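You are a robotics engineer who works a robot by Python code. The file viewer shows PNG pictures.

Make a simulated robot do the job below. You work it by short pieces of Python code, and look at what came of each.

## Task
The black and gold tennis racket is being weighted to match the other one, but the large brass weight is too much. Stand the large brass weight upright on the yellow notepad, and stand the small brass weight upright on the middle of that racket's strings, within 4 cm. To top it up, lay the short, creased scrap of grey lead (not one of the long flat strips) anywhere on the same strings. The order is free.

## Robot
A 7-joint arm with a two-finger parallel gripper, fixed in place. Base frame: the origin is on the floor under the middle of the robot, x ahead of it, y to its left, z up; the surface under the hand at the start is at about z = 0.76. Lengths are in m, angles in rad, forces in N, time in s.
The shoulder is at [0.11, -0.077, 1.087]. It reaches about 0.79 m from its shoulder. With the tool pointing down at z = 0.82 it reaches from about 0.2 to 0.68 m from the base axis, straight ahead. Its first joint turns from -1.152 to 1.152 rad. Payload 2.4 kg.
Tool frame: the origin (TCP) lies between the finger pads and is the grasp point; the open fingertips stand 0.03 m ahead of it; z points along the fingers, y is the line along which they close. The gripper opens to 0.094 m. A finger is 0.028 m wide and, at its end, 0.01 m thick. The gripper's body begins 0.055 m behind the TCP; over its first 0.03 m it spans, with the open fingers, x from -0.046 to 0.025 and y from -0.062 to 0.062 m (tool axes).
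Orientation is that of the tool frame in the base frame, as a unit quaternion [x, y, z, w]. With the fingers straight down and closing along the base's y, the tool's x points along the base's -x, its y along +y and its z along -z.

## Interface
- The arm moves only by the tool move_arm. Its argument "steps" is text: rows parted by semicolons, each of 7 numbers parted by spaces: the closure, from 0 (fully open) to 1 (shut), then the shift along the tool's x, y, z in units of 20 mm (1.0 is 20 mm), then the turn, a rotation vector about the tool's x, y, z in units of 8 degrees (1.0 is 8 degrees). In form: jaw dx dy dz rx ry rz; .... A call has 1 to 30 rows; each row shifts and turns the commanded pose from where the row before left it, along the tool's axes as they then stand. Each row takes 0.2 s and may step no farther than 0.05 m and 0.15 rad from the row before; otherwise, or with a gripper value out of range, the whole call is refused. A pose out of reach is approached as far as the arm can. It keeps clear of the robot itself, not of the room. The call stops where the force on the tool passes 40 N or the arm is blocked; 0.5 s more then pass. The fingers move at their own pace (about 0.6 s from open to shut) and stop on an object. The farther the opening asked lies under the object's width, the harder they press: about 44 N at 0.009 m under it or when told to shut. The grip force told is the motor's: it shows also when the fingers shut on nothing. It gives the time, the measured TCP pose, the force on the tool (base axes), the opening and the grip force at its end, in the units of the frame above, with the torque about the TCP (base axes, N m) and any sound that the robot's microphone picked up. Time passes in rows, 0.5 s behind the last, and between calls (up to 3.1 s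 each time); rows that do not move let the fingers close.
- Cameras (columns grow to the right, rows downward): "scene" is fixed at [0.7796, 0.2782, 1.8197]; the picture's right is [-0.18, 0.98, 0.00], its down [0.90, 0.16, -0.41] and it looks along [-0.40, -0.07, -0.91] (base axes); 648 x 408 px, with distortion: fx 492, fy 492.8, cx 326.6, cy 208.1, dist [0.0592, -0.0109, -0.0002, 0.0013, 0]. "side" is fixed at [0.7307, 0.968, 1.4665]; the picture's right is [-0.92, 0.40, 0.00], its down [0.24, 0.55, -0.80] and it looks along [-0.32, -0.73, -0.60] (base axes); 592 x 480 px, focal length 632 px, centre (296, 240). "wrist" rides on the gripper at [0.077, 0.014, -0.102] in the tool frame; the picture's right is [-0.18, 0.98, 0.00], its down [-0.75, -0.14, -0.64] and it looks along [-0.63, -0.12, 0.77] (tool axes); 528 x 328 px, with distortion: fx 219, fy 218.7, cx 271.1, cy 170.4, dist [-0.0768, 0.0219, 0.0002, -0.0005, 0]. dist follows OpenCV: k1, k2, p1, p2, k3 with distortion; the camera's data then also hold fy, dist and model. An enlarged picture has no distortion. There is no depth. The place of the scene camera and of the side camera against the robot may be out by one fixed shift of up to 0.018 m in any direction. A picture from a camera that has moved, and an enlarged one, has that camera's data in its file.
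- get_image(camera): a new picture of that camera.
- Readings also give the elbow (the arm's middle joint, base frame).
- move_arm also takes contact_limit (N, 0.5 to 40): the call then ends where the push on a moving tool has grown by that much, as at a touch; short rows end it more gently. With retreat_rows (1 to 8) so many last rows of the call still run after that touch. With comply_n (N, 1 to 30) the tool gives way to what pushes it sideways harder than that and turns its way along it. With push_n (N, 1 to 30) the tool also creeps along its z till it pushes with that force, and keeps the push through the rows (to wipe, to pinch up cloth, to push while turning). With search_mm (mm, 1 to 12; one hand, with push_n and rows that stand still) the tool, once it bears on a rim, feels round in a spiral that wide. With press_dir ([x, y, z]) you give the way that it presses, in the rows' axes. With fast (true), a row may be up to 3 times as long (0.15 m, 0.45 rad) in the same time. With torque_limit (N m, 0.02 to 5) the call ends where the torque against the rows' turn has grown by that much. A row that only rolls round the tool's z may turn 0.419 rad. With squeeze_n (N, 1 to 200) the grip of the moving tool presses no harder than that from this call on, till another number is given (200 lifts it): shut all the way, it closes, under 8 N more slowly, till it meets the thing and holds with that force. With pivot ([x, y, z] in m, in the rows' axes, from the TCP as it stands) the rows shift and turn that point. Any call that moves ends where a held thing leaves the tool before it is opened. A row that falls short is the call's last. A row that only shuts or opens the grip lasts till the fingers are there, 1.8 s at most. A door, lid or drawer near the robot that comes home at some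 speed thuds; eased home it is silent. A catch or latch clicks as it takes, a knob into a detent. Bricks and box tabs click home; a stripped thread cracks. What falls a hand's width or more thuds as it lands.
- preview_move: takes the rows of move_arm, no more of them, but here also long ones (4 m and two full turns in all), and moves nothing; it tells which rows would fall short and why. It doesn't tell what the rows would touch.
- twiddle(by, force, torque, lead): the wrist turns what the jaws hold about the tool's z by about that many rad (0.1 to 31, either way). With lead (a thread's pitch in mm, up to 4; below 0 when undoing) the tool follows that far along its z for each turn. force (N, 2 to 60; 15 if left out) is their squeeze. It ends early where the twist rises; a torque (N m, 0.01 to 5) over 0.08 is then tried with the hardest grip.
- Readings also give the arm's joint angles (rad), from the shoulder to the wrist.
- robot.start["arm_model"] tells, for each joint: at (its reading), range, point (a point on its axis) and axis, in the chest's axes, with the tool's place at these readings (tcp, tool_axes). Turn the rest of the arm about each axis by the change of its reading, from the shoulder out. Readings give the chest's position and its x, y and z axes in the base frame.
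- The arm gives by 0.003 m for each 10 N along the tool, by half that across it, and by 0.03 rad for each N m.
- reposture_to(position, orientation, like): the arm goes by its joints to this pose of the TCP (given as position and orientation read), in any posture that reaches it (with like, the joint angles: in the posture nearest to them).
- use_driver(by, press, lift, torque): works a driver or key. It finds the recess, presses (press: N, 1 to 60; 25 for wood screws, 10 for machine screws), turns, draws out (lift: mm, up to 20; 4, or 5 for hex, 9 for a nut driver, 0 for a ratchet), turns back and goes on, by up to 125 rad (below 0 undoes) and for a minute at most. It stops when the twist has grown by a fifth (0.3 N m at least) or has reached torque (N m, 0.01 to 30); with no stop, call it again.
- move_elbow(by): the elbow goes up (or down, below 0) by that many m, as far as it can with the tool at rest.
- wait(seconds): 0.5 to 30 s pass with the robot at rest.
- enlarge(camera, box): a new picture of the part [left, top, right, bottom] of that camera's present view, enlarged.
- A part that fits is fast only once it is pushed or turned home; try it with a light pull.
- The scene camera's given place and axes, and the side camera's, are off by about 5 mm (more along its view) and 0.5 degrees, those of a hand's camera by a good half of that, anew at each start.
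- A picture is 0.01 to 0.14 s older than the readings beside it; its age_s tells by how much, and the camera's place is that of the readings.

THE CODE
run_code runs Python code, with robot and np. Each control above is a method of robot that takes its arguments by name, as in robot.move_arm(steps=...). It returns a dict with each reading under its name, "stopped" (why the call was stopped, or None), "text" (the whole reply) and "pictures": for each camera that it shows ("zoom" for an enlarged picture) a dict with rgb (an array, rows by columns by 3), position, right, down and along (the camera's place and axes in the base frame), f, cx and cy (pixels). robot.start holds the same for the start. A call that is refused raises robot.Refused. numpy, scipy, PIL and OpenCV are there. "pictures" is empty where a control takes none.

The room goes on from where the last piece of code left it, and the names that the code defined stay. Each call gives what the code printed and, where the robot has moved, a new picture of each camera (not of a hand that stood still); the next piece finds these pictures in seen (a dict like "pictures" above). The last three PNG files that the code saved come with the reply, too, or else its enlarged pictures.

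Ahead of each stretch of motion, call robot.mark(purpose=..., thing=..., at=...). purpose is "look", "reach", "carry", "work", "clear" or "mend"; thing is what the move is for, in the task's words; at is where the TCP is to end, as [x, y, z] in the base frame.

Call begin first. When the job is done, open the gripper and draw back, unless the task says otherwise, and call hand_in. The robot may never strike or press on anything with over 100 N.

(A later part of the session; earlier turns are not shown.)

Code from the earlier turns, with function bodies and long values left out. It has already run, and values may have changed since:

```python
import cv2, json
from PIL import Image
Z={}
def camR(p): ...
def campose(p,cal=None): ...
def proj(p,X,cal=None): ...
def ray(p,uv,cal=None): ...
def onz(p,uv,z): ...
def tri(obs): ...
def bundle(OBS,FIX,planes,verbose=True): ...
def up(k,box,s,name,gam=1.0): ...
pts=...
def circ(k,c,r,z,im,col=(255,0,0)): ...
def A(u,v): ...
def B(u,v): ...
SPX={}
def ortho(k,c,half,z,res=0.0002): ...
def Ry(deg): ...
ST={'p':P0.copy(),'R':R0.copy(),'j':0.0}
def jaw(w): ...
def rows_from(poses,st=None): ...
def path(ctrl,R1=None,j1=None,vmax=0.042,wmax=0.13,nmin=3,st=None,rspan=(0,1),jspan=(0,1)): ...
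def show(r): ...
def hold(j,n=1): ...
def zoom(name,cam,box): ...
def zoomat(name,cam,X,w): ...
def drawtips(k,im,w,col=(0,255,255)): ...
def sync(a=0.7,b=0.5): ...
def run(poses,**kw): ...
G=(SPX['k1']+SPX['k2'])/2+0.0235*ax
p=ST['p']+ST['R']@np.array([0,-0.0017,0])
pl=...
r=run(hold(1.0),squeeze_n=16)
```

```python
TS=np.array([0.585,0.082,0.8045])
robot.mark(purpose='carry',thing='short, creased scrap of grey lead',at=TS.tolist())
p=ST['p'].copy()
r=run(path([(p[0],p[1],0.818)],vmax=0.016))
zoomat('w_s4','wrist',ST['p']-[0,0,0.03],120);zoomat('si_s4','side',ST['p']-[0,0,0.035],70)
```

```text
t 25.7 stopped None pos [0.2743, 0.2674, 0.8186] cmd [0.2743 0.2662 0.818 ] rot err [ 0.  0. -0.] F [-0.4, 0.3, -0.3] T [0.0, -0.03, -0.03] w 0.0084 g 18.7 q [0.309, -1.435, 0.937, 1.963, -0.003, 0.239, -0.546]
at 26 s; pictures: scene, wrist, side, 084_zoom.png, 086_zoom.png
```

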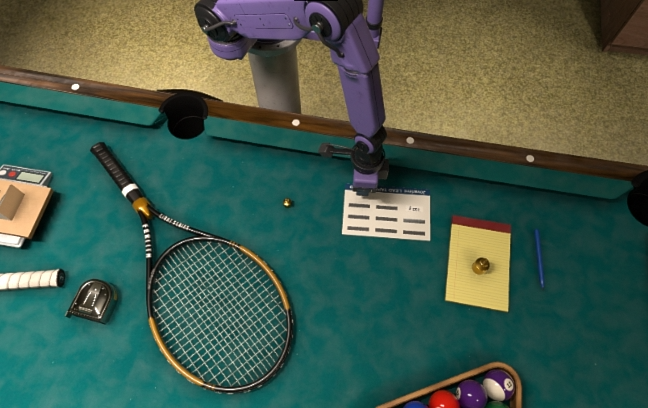

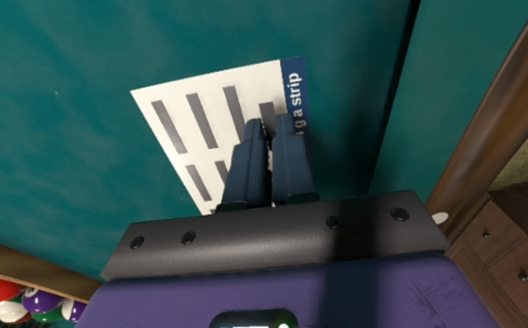

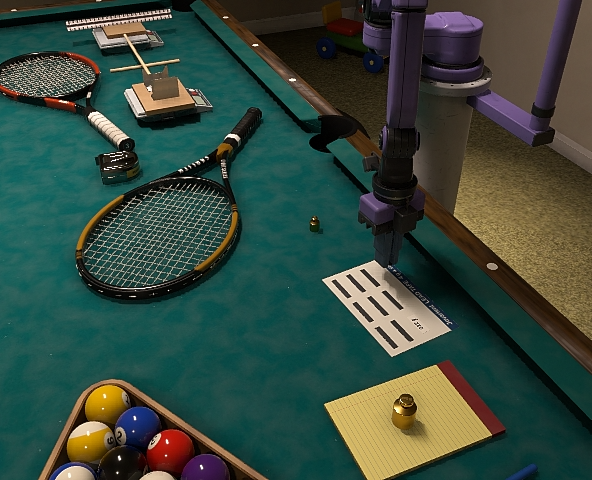

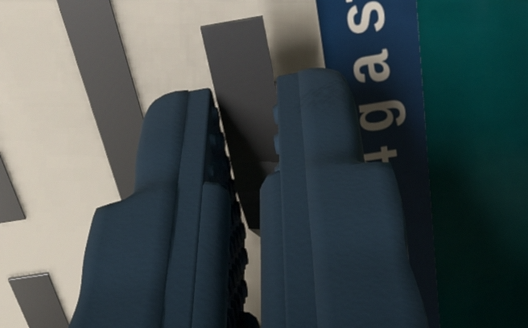

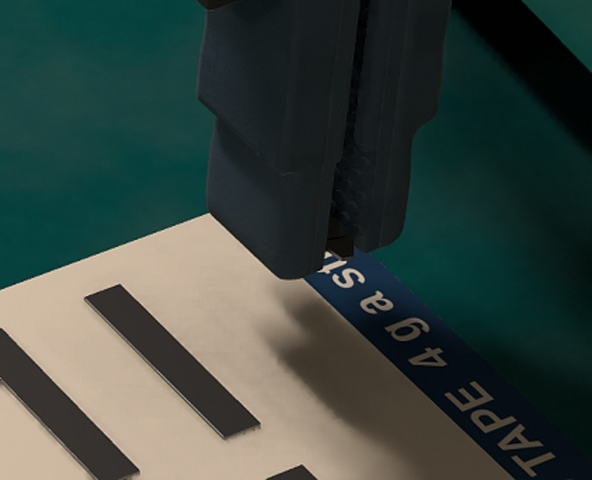

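```python
pl=path([(0.295,0.255,0.852),(0.45,0.165,0.858),(TS[0],TS[1],0.856),(TS[0],TS[1],0.810)],Ry(93),1.0,vmax=0.034,rspan=(0.05,0.9))
print(len(pl),robot.preview_move(steps=rows_from(pl))['text'])
r=run(pl)
if not r['stopped']:
    p=ST['p'].copy()
    r=run([(p-[0,0,d],ST['R'],1.0) for d in (0.002,0.0035,0.0046,0.0054,0.0061,0.0068,0.0075,0.0082)],contact_limit=1.8)
zoomat('w_s5','wrist',ST['p']-[0,0,0.03],130);zoomat('si_s5','side',ST['p']-[0,0,0.03],60)
```

```text
15 every row is in reach
t 28.9 stopped None pos [0.5853, 0.0797, 0.8094] cmd [0.585 0.082 0.81 ] rot err [-0.33  0.15 -0.25] F [0.1, 0.3, 0.0] T [0.0, -0.01, -0.04] w 0.0084 g 19.3 q [0.438, -0.726, 1.239, 1.169, -0.007, 0.737, -1.325]
t 30.7 stopped stopped in row 6: the force on the tool changed by as much as was asked; the commanded pose now lies on the row's line, as far along as the tool got pos [0.5837, 0.0813, 0.803] cmd [0.585  0.082  0.8018] rot err [-0.33  0.15 -0.25] F [0.1, -0.3, -0.6] T [0.0, 0.01, 0.01] w 0.0084 g 18.5 q [0.435, -0.724, 1.253, 1.164, -0.007, 0.726, -1.323]
at 31 s; pictures: scene, wrist, side, 092_zoom.png, 094_zoom.png
```

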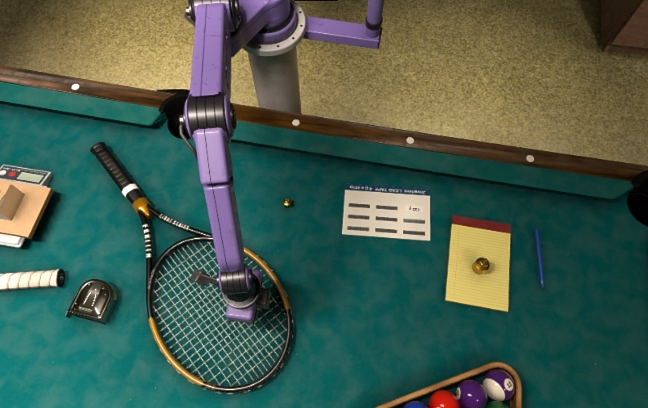

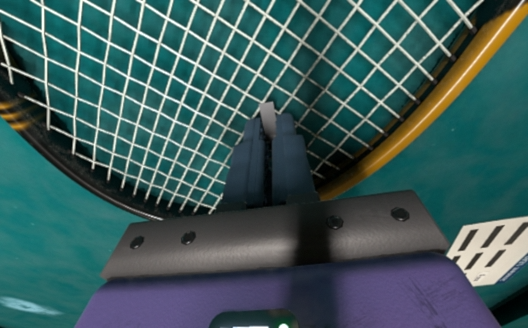

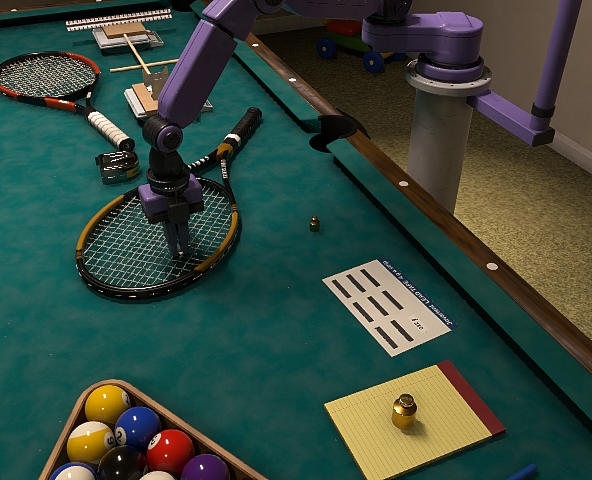

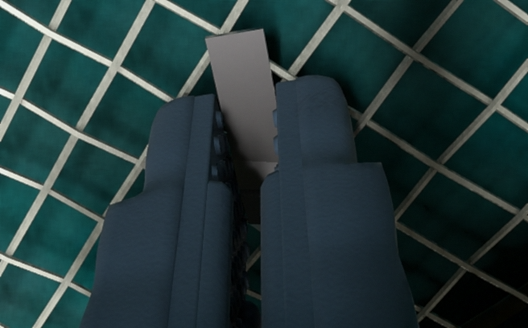

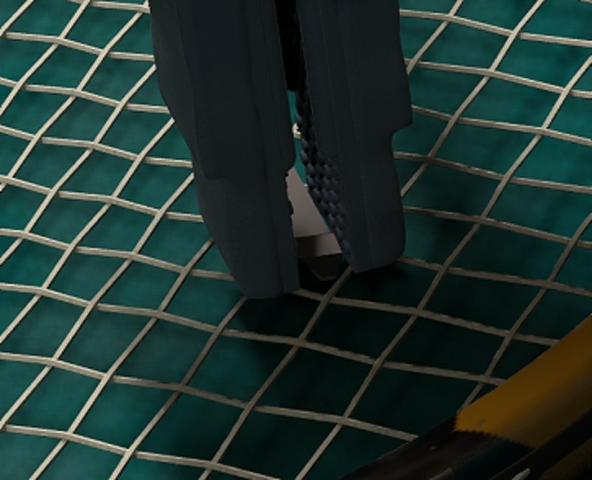

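```python
p=ST['p'].copy()
robot.mark(purpose='clear',thing='short, creased scrap of grey lead',at=[p[0],p[1],0.83])
r=run(hold(jaw(0.02))+[(a,b,jaw(0.02)) for a,b,c in path([(p[0],p[1],0.83)],vmax=0.016)])
zoomat('w_s6','wrist',[p[0],p[1],0.773],130)
if not r['stopped']:
    W=np.array([0.3297,0.1003,0.793])
    robot.mark(purpose='reach',thing='small brass weight',at=W.tolist())
    pl=path([(0.56,0.083,0.862),(0.44,0.092,0.866),(W[0],W[1],0.866),(W[0],W[1],0.826),W],Ry(90),jaw(0.046),vmax=0.036,rspan=(0.05,0.8),jspan=(0.1,0.6))
    print(len(pl),robot.preview_move(steps=rows_from(pl))['text'],[a.round(3) for a,b,c in pl[-7:]])
    r=run(pl)
zoomat('w_m1','wrist',ST['p']-[0,0,0.02],130);zoomat('sc_s6','scene',[0.59,0.045,0.773],100)
```

```text
t 32.1 stopped None pos [0.5832, 0.0804, 0.8316] cmd [0.5837 0.0813 0.83  ] rot err [ 0.08 -0.08  0.  ] F [0.1, -0.5, 0.3] T [-0.01, 0.02, 0.0] w 0.0205 g 0.0 q [0.443, -0.737, 1.178, 1.206, -0.007, 0.759, -1.321]
12 every row is in reach [array([0.43 , 0.093, 0.866]), array([0.396, 0.095, 0.866]), array([0.361, 0.098, 0.865]), array([0.331, 0.1  , 0.851]), array([0.33 , 0.1  , 0.821]), array([0.33, 0.1 , 0.8 ]), array([0.33 , 0.1  , 0.793])]
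t 34.8 stopped None pos [0.331, 0.1002, 0.7937] cmd [0.3297 0.1003 0.793 ] rot err [ 0.4   0.08 -0.08] F [0.3, -0.1, 0.2] T [-0.01, 0.01, 0.0] w 0.0465 g 0.1 q [0.703, -1.382, 0.984, 2.117, 0.171, 0.04, -1.061]
at 35 s; pictures: scene, wrist, side, 098_zoom.png, 102_zoom.png, 104_zoom.png
```

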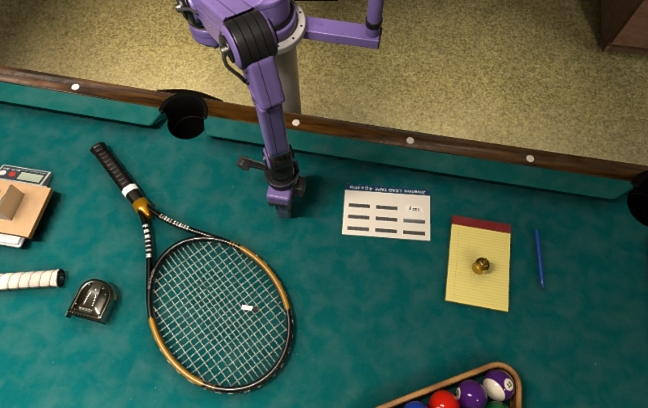

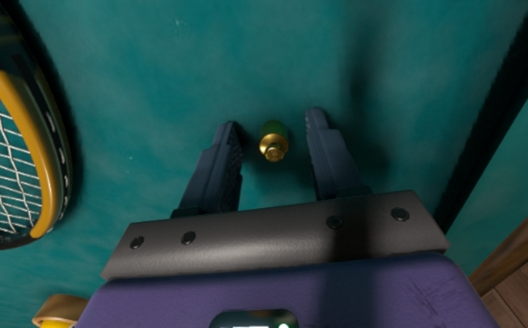

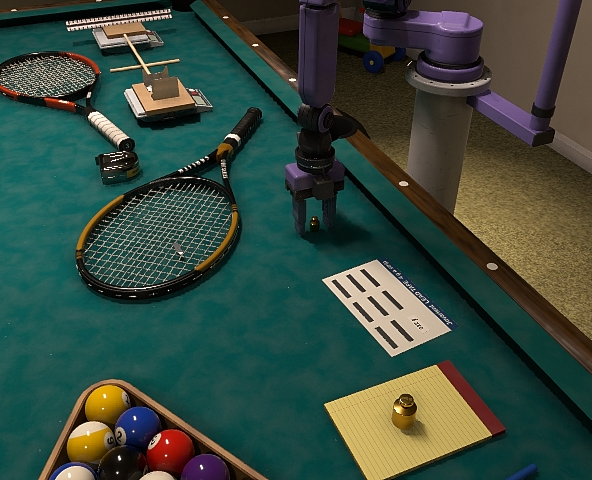

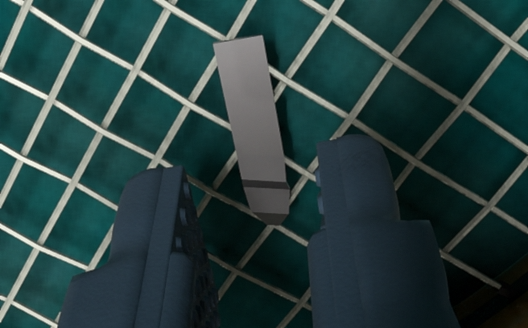

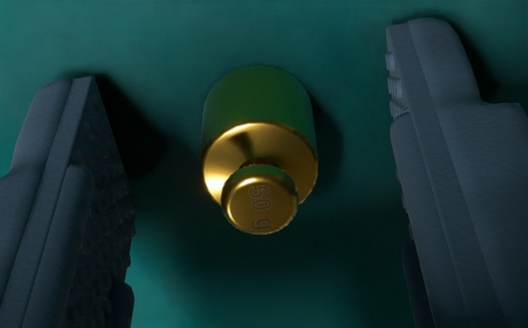

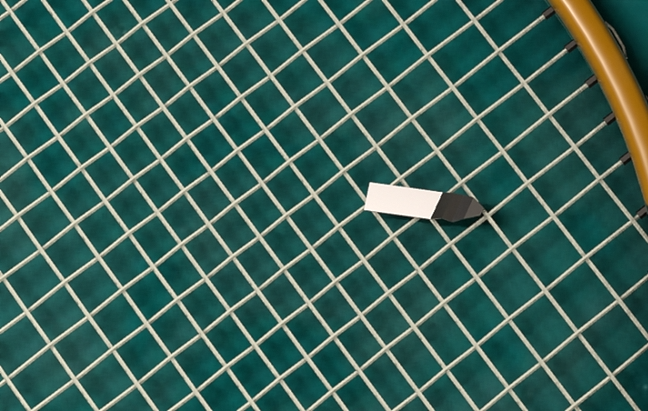

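```python
zoomat('si_s7','side',[0.585,0.075,0.774],50);zoomat('sc_c7','scene',[0.597,0.01,0.773],60)
Image.fromarray(Z['si_s7']['rgb']).save('a.png')
im=ortho('sc_c7',(0.597,0.01),0.03,0.7722,0.0001)
cv2.circle(im,(300,300),94,(255,0,0),1);cv2.drawMarker(im,(300,300),(255,0,0))
Image.fromarray(im).save('b.png')
p=Z['w_m1'];X=onz(p,(261,205),0.7864);print(X,p['Rt'].T@(X-p['tcp']))
```

```text
[0.32968078 0.09866348 0.7864    ] [0.00158993 0.0013067  0.00729081]
at 35 s; pictures: a.png, b.png
```

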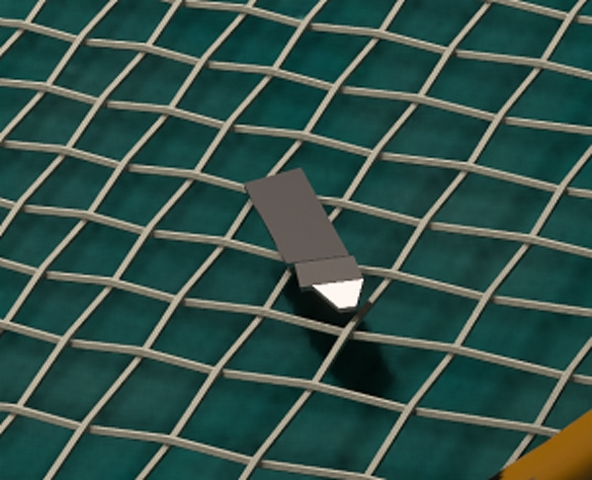

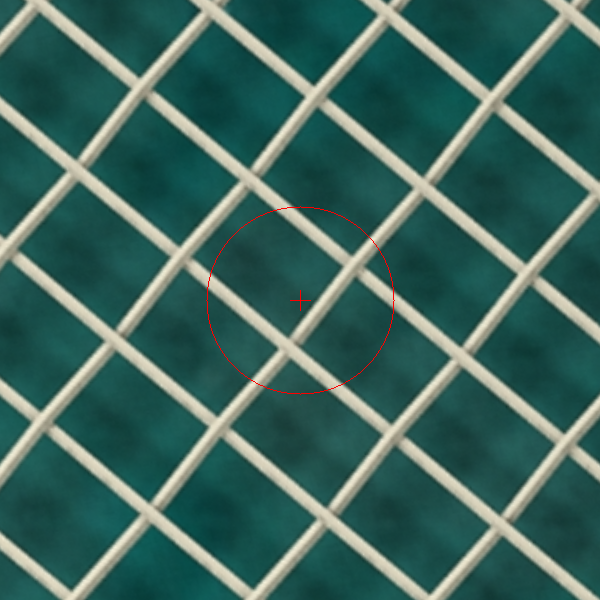

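```python
zoomat('sc_s7','scene',[0.585,0.075,0.774],54)
up('sc_s7',(190,120,470,290),4,'a.png',0.7)
up('si_s7',(210,140,410,360),4,'b.png',0.7)
for n,a,b in(('k1',(301,168),(370,182)),('k2',(245,184),(364,209)),('f0',(285,262),(431,219)),('f0b',(349,256),(443,192)),('t1',(342,309),(480,214)),('t2',(357,307),(483,207))):
    print(n,*tri([('si_s7',a),('sc_s6',b)]))
```

```text
k1 [0.57917532 0.05721828 0.77315021] [np.float64(0.0), np.float64(0.0)]
k2 [0.58802418 0.05745204 0.77287308] [np.float64(0.0), np.float64(0.0)]
f0 [0.58747357 0.07976782 0.7736085 ] [np.float64(0.0), np.float64(0.0)]
f0b [0.57810229 0.08136348 0.77303525] [np.float64(0.0), np.float64(0.0)]
t1 [0.58293717 0.09510092 0.77421768] [np.float64(0.2), np.float64(0.2)]
t2 [0.58065673 0.09552494 0.77424713] [np.float64(0.1), np.float64(0.1)]
at 35 s; pictures: a.png, b.png
```

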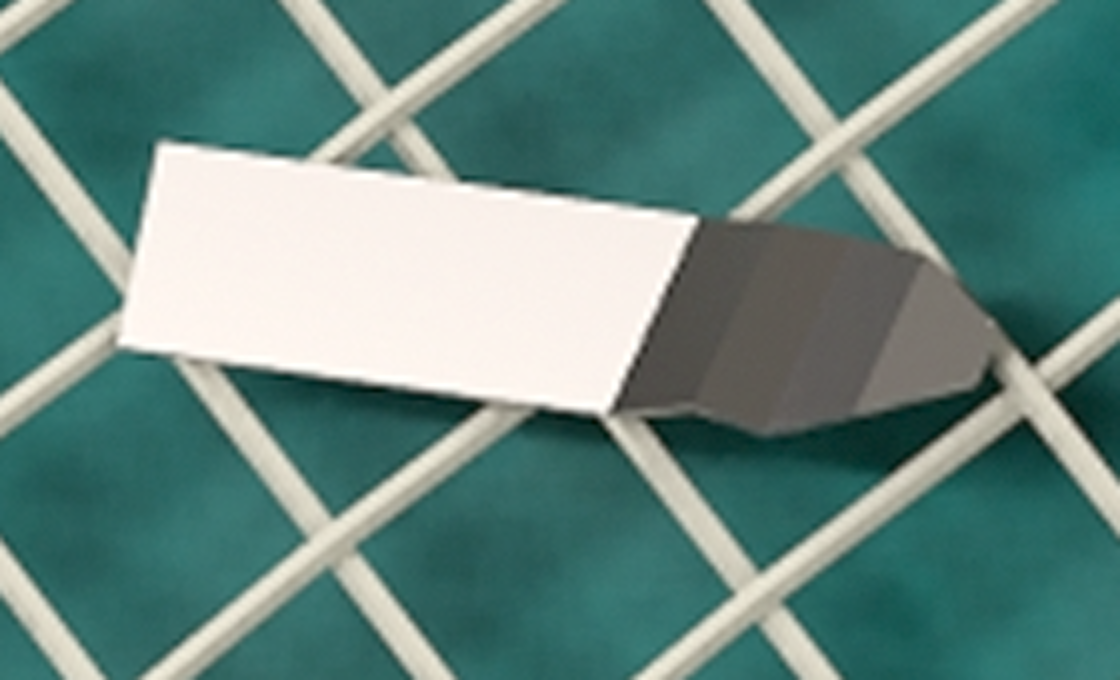

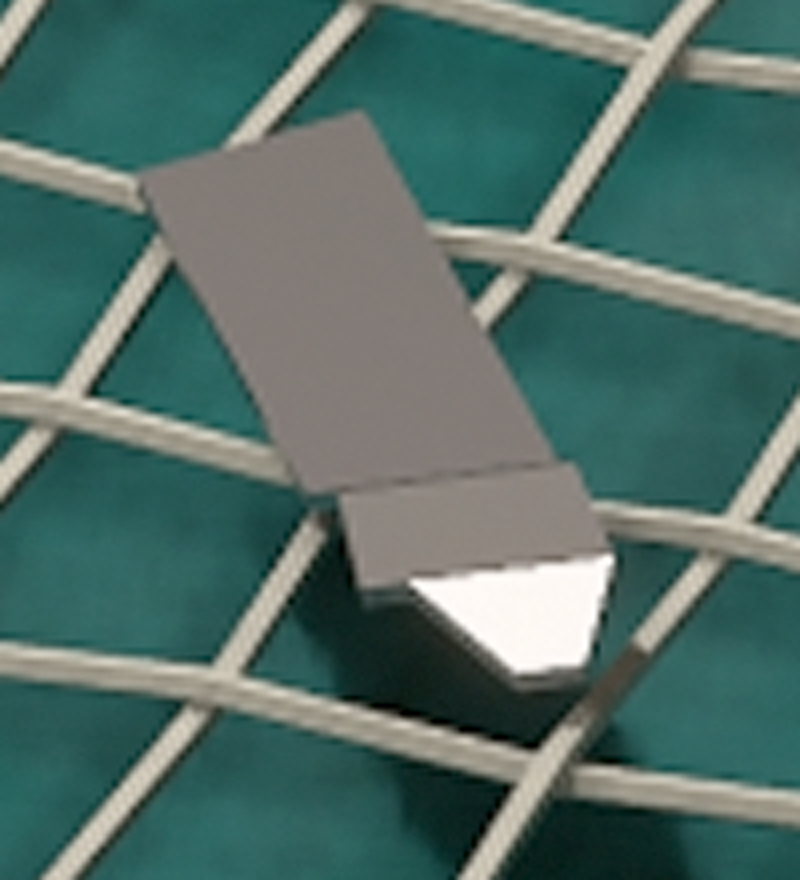

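```python
sync(0.4,0.3)
r=run(hold(1.0),squeeze_n=200)
assert 0.015<r['width']<0.021
TW=np.array([0.5945,0.008,0.807])
robot.mark(purpose='carry',thing='small brass weight',at=TW.tolist())
p=ST['p'].copy()
pl=path([(p[0],p[1],0.85),(0.46,0.05,0.853),(TW[0],TW[1],0.852),(TW[0],TW[1],0.812)],None,1.0,vmax=0.032)
print(len(pl),robot.preview_move(steps=rows_from(pl))['text'])
r=run(pl)
if not r['stopped']:
    p=ST['p'].copy()
    r=run([(p-[0,0,d],ST['R'],1.0) for d in (0.002,0.0034,0.0044,0.0052,0.0059,0.0066,0.0073)],contact_limit=1.8)
zoomat('w_m2','wrist',ST['p']-[0,0,0.02],130);zoomat('si_m2','side',ST['p']-[0,0,0.025],60)
```

```text
t 35.7 stopped None pos [0.3311, 0.1003, 0.7937] cmd [0.3302 0.1003 0.7933] rot err [ 0.28  0.06 -0.06] F [0.0, -0.2, 0.8] T [0.02, -0.03, 0.02] w 0.0173 g 44.3 q [0.705, -1.384, 0.984, 2.117, 0.171, 0.04, -1.061]
14 every row is in reach
t 38.9 stopped None pos [0.5952, 0.007, 0.8113] cmd [0.5945 0.008  0.812 ] rot err [ 0.28  0.06 -0.06] F [-0.5, -0.8, 0.4] T [-0.01, -0.03, 0.0] w 0.0173 g 43.7 q [0.504, -0.651, 1.23, 1.178, 0.01, 0.735, -1.431]
t 40.5 stopped stopped in row 5: the force on the tool changed by as much as was asked; the commanded pose now lies on the row's line, as far along as the tool got pos [0.596, 0.0065, 0.8075] cmd [0.5945 0.008  0.8047] rot err [ 0.28  0.06 -0.06] F [0.1, 0.8, 0.3] T [-0.01, 0.02, -0.05] w 0.0173 g 44.0 q [0.501, -0.646, 1.243, 1.168, 0.01, 0.731, -1.431]
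at 40 s; pictures: scene, wrist, side, 117_zoom.png, 119_zoom.png
```

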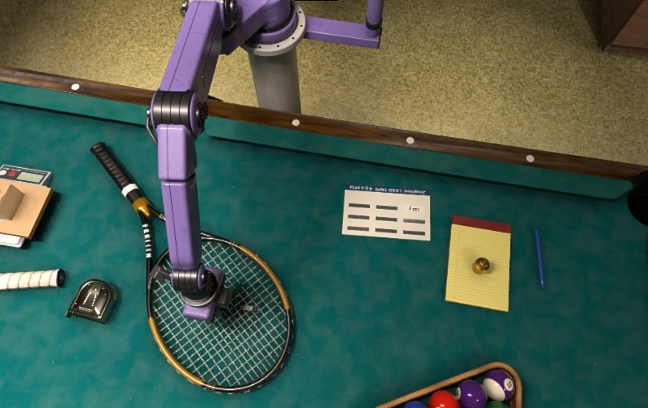

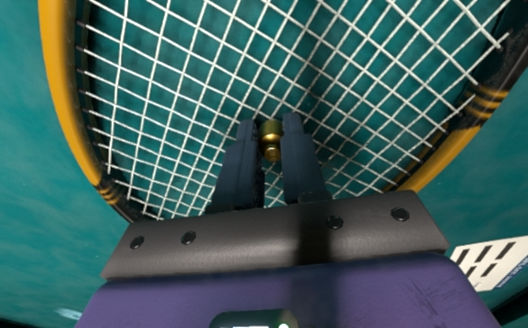

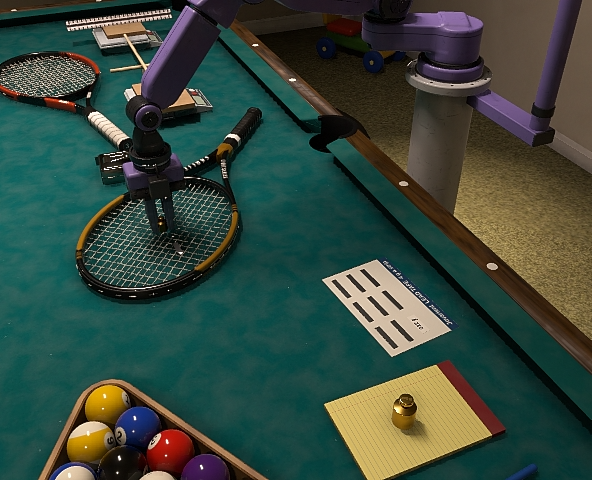

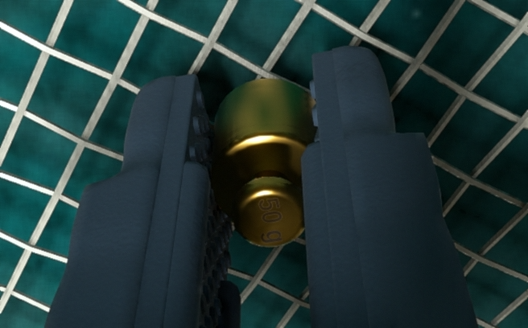

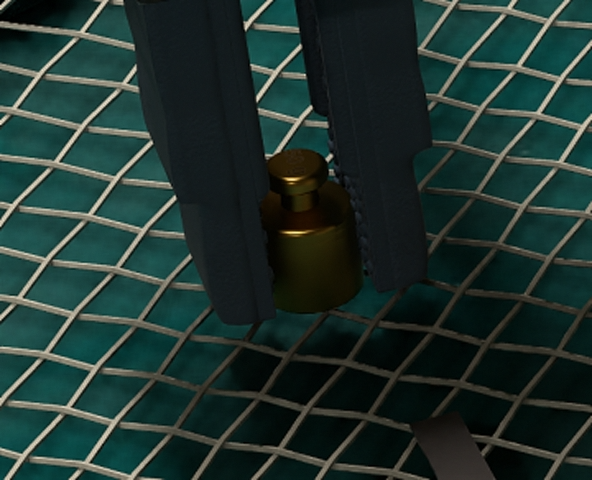

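```python
p=ST['p'].copy();E=[0.50,0.005,0.98]
robot.mark(purpose='clear',thing='small brass weight',at=E)
h=hold(jaw(0.044));st=dict(ST);st['j']=jaw(0.044)
pl=h+path([(p[0],p[1],0.85),(p[0],p[1],0.93),E],None,0.0,vmax=0.034,st=st,jspan=(0.25,0.8))
r=run(pl)
zoomat('si_f','side',[0.592,0.035,0.78],80);zoomat('sc_f','scene',[0.597,0.01,0.775],270);zoomat('si_f2','side',[0.36,0.45,0.77],250)
```

```text
t 43.3 stopped None pos [0.4974, 0.0062, 0.9814] cmd [0.5   0.005 0.98 ] rot err [-0.08 -0.24 -0.08] F [-0.5, -0.1, 0.1] T [0.03, -0.02, 0.05] w 0.0939 g 0.1 q [0.625, -0.836, 0.595, 1.742, 0.007, 0.801, -1.363]
at 43 s; pictures: scene, wrist, side, 123_zoom.png, 125_zoom.png, 127_zoom.png
```

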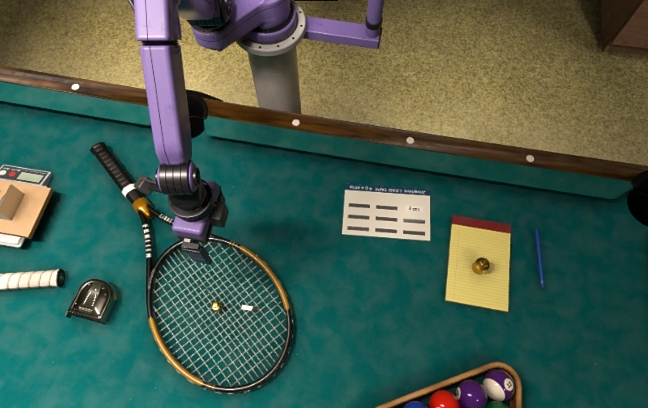

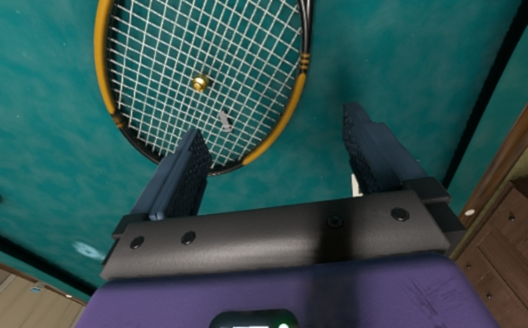

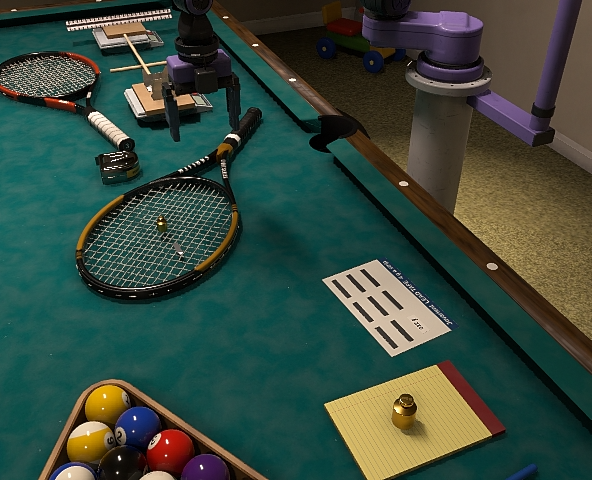

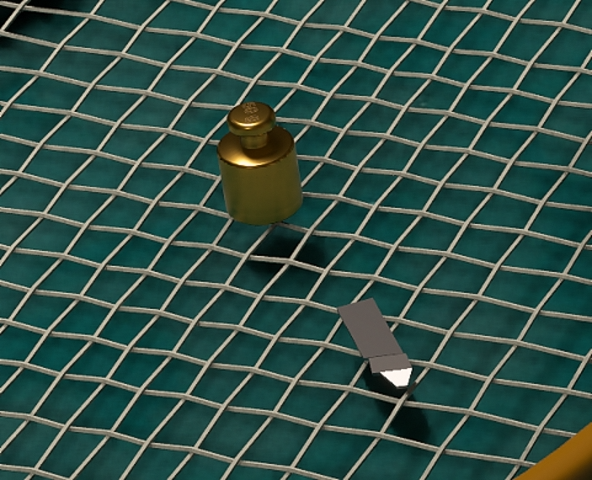

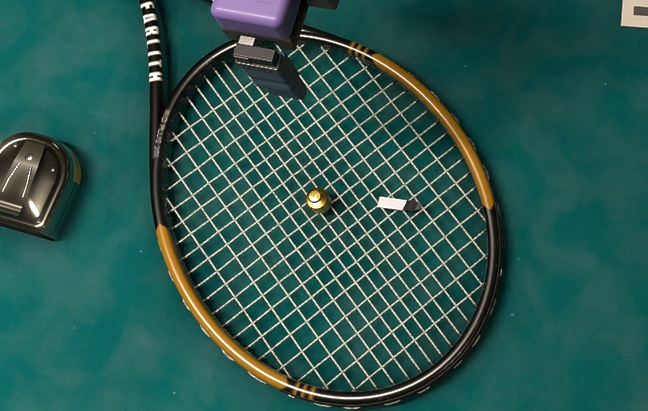

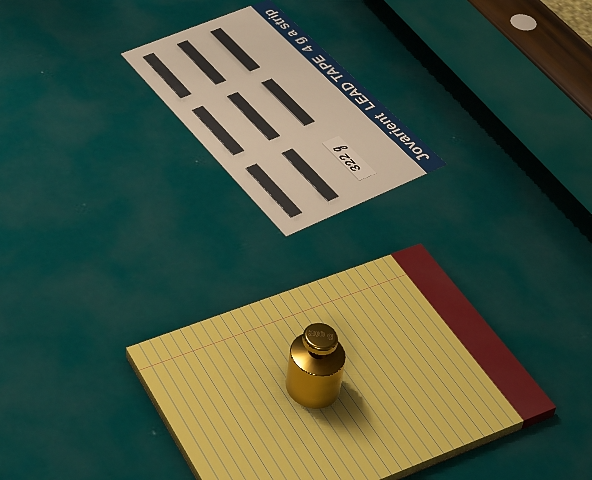

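```python
X,e=tri([('si_f',(251,114)),('sc_f',(315,196))])
P=np.array([onz(Z['sc_head'],q,0.775) for q in pts]);c=np.array(cv2.fitEllipse((P[:,:2]*1000).astype(np.float32))[0])/1000
print(X,e,c,np.linalg.norm(X[:2]-c))
```

```text
[0.59415137 0.00864046 0.80033979] [np.float64(0.3), np.float64(0.3)] [0.59667151 0.00947936] 0.002656096907133633
at 43 s; pictures: none, as the robot has not moved
```

Request:
hand_in()

```text
Handed in.
```

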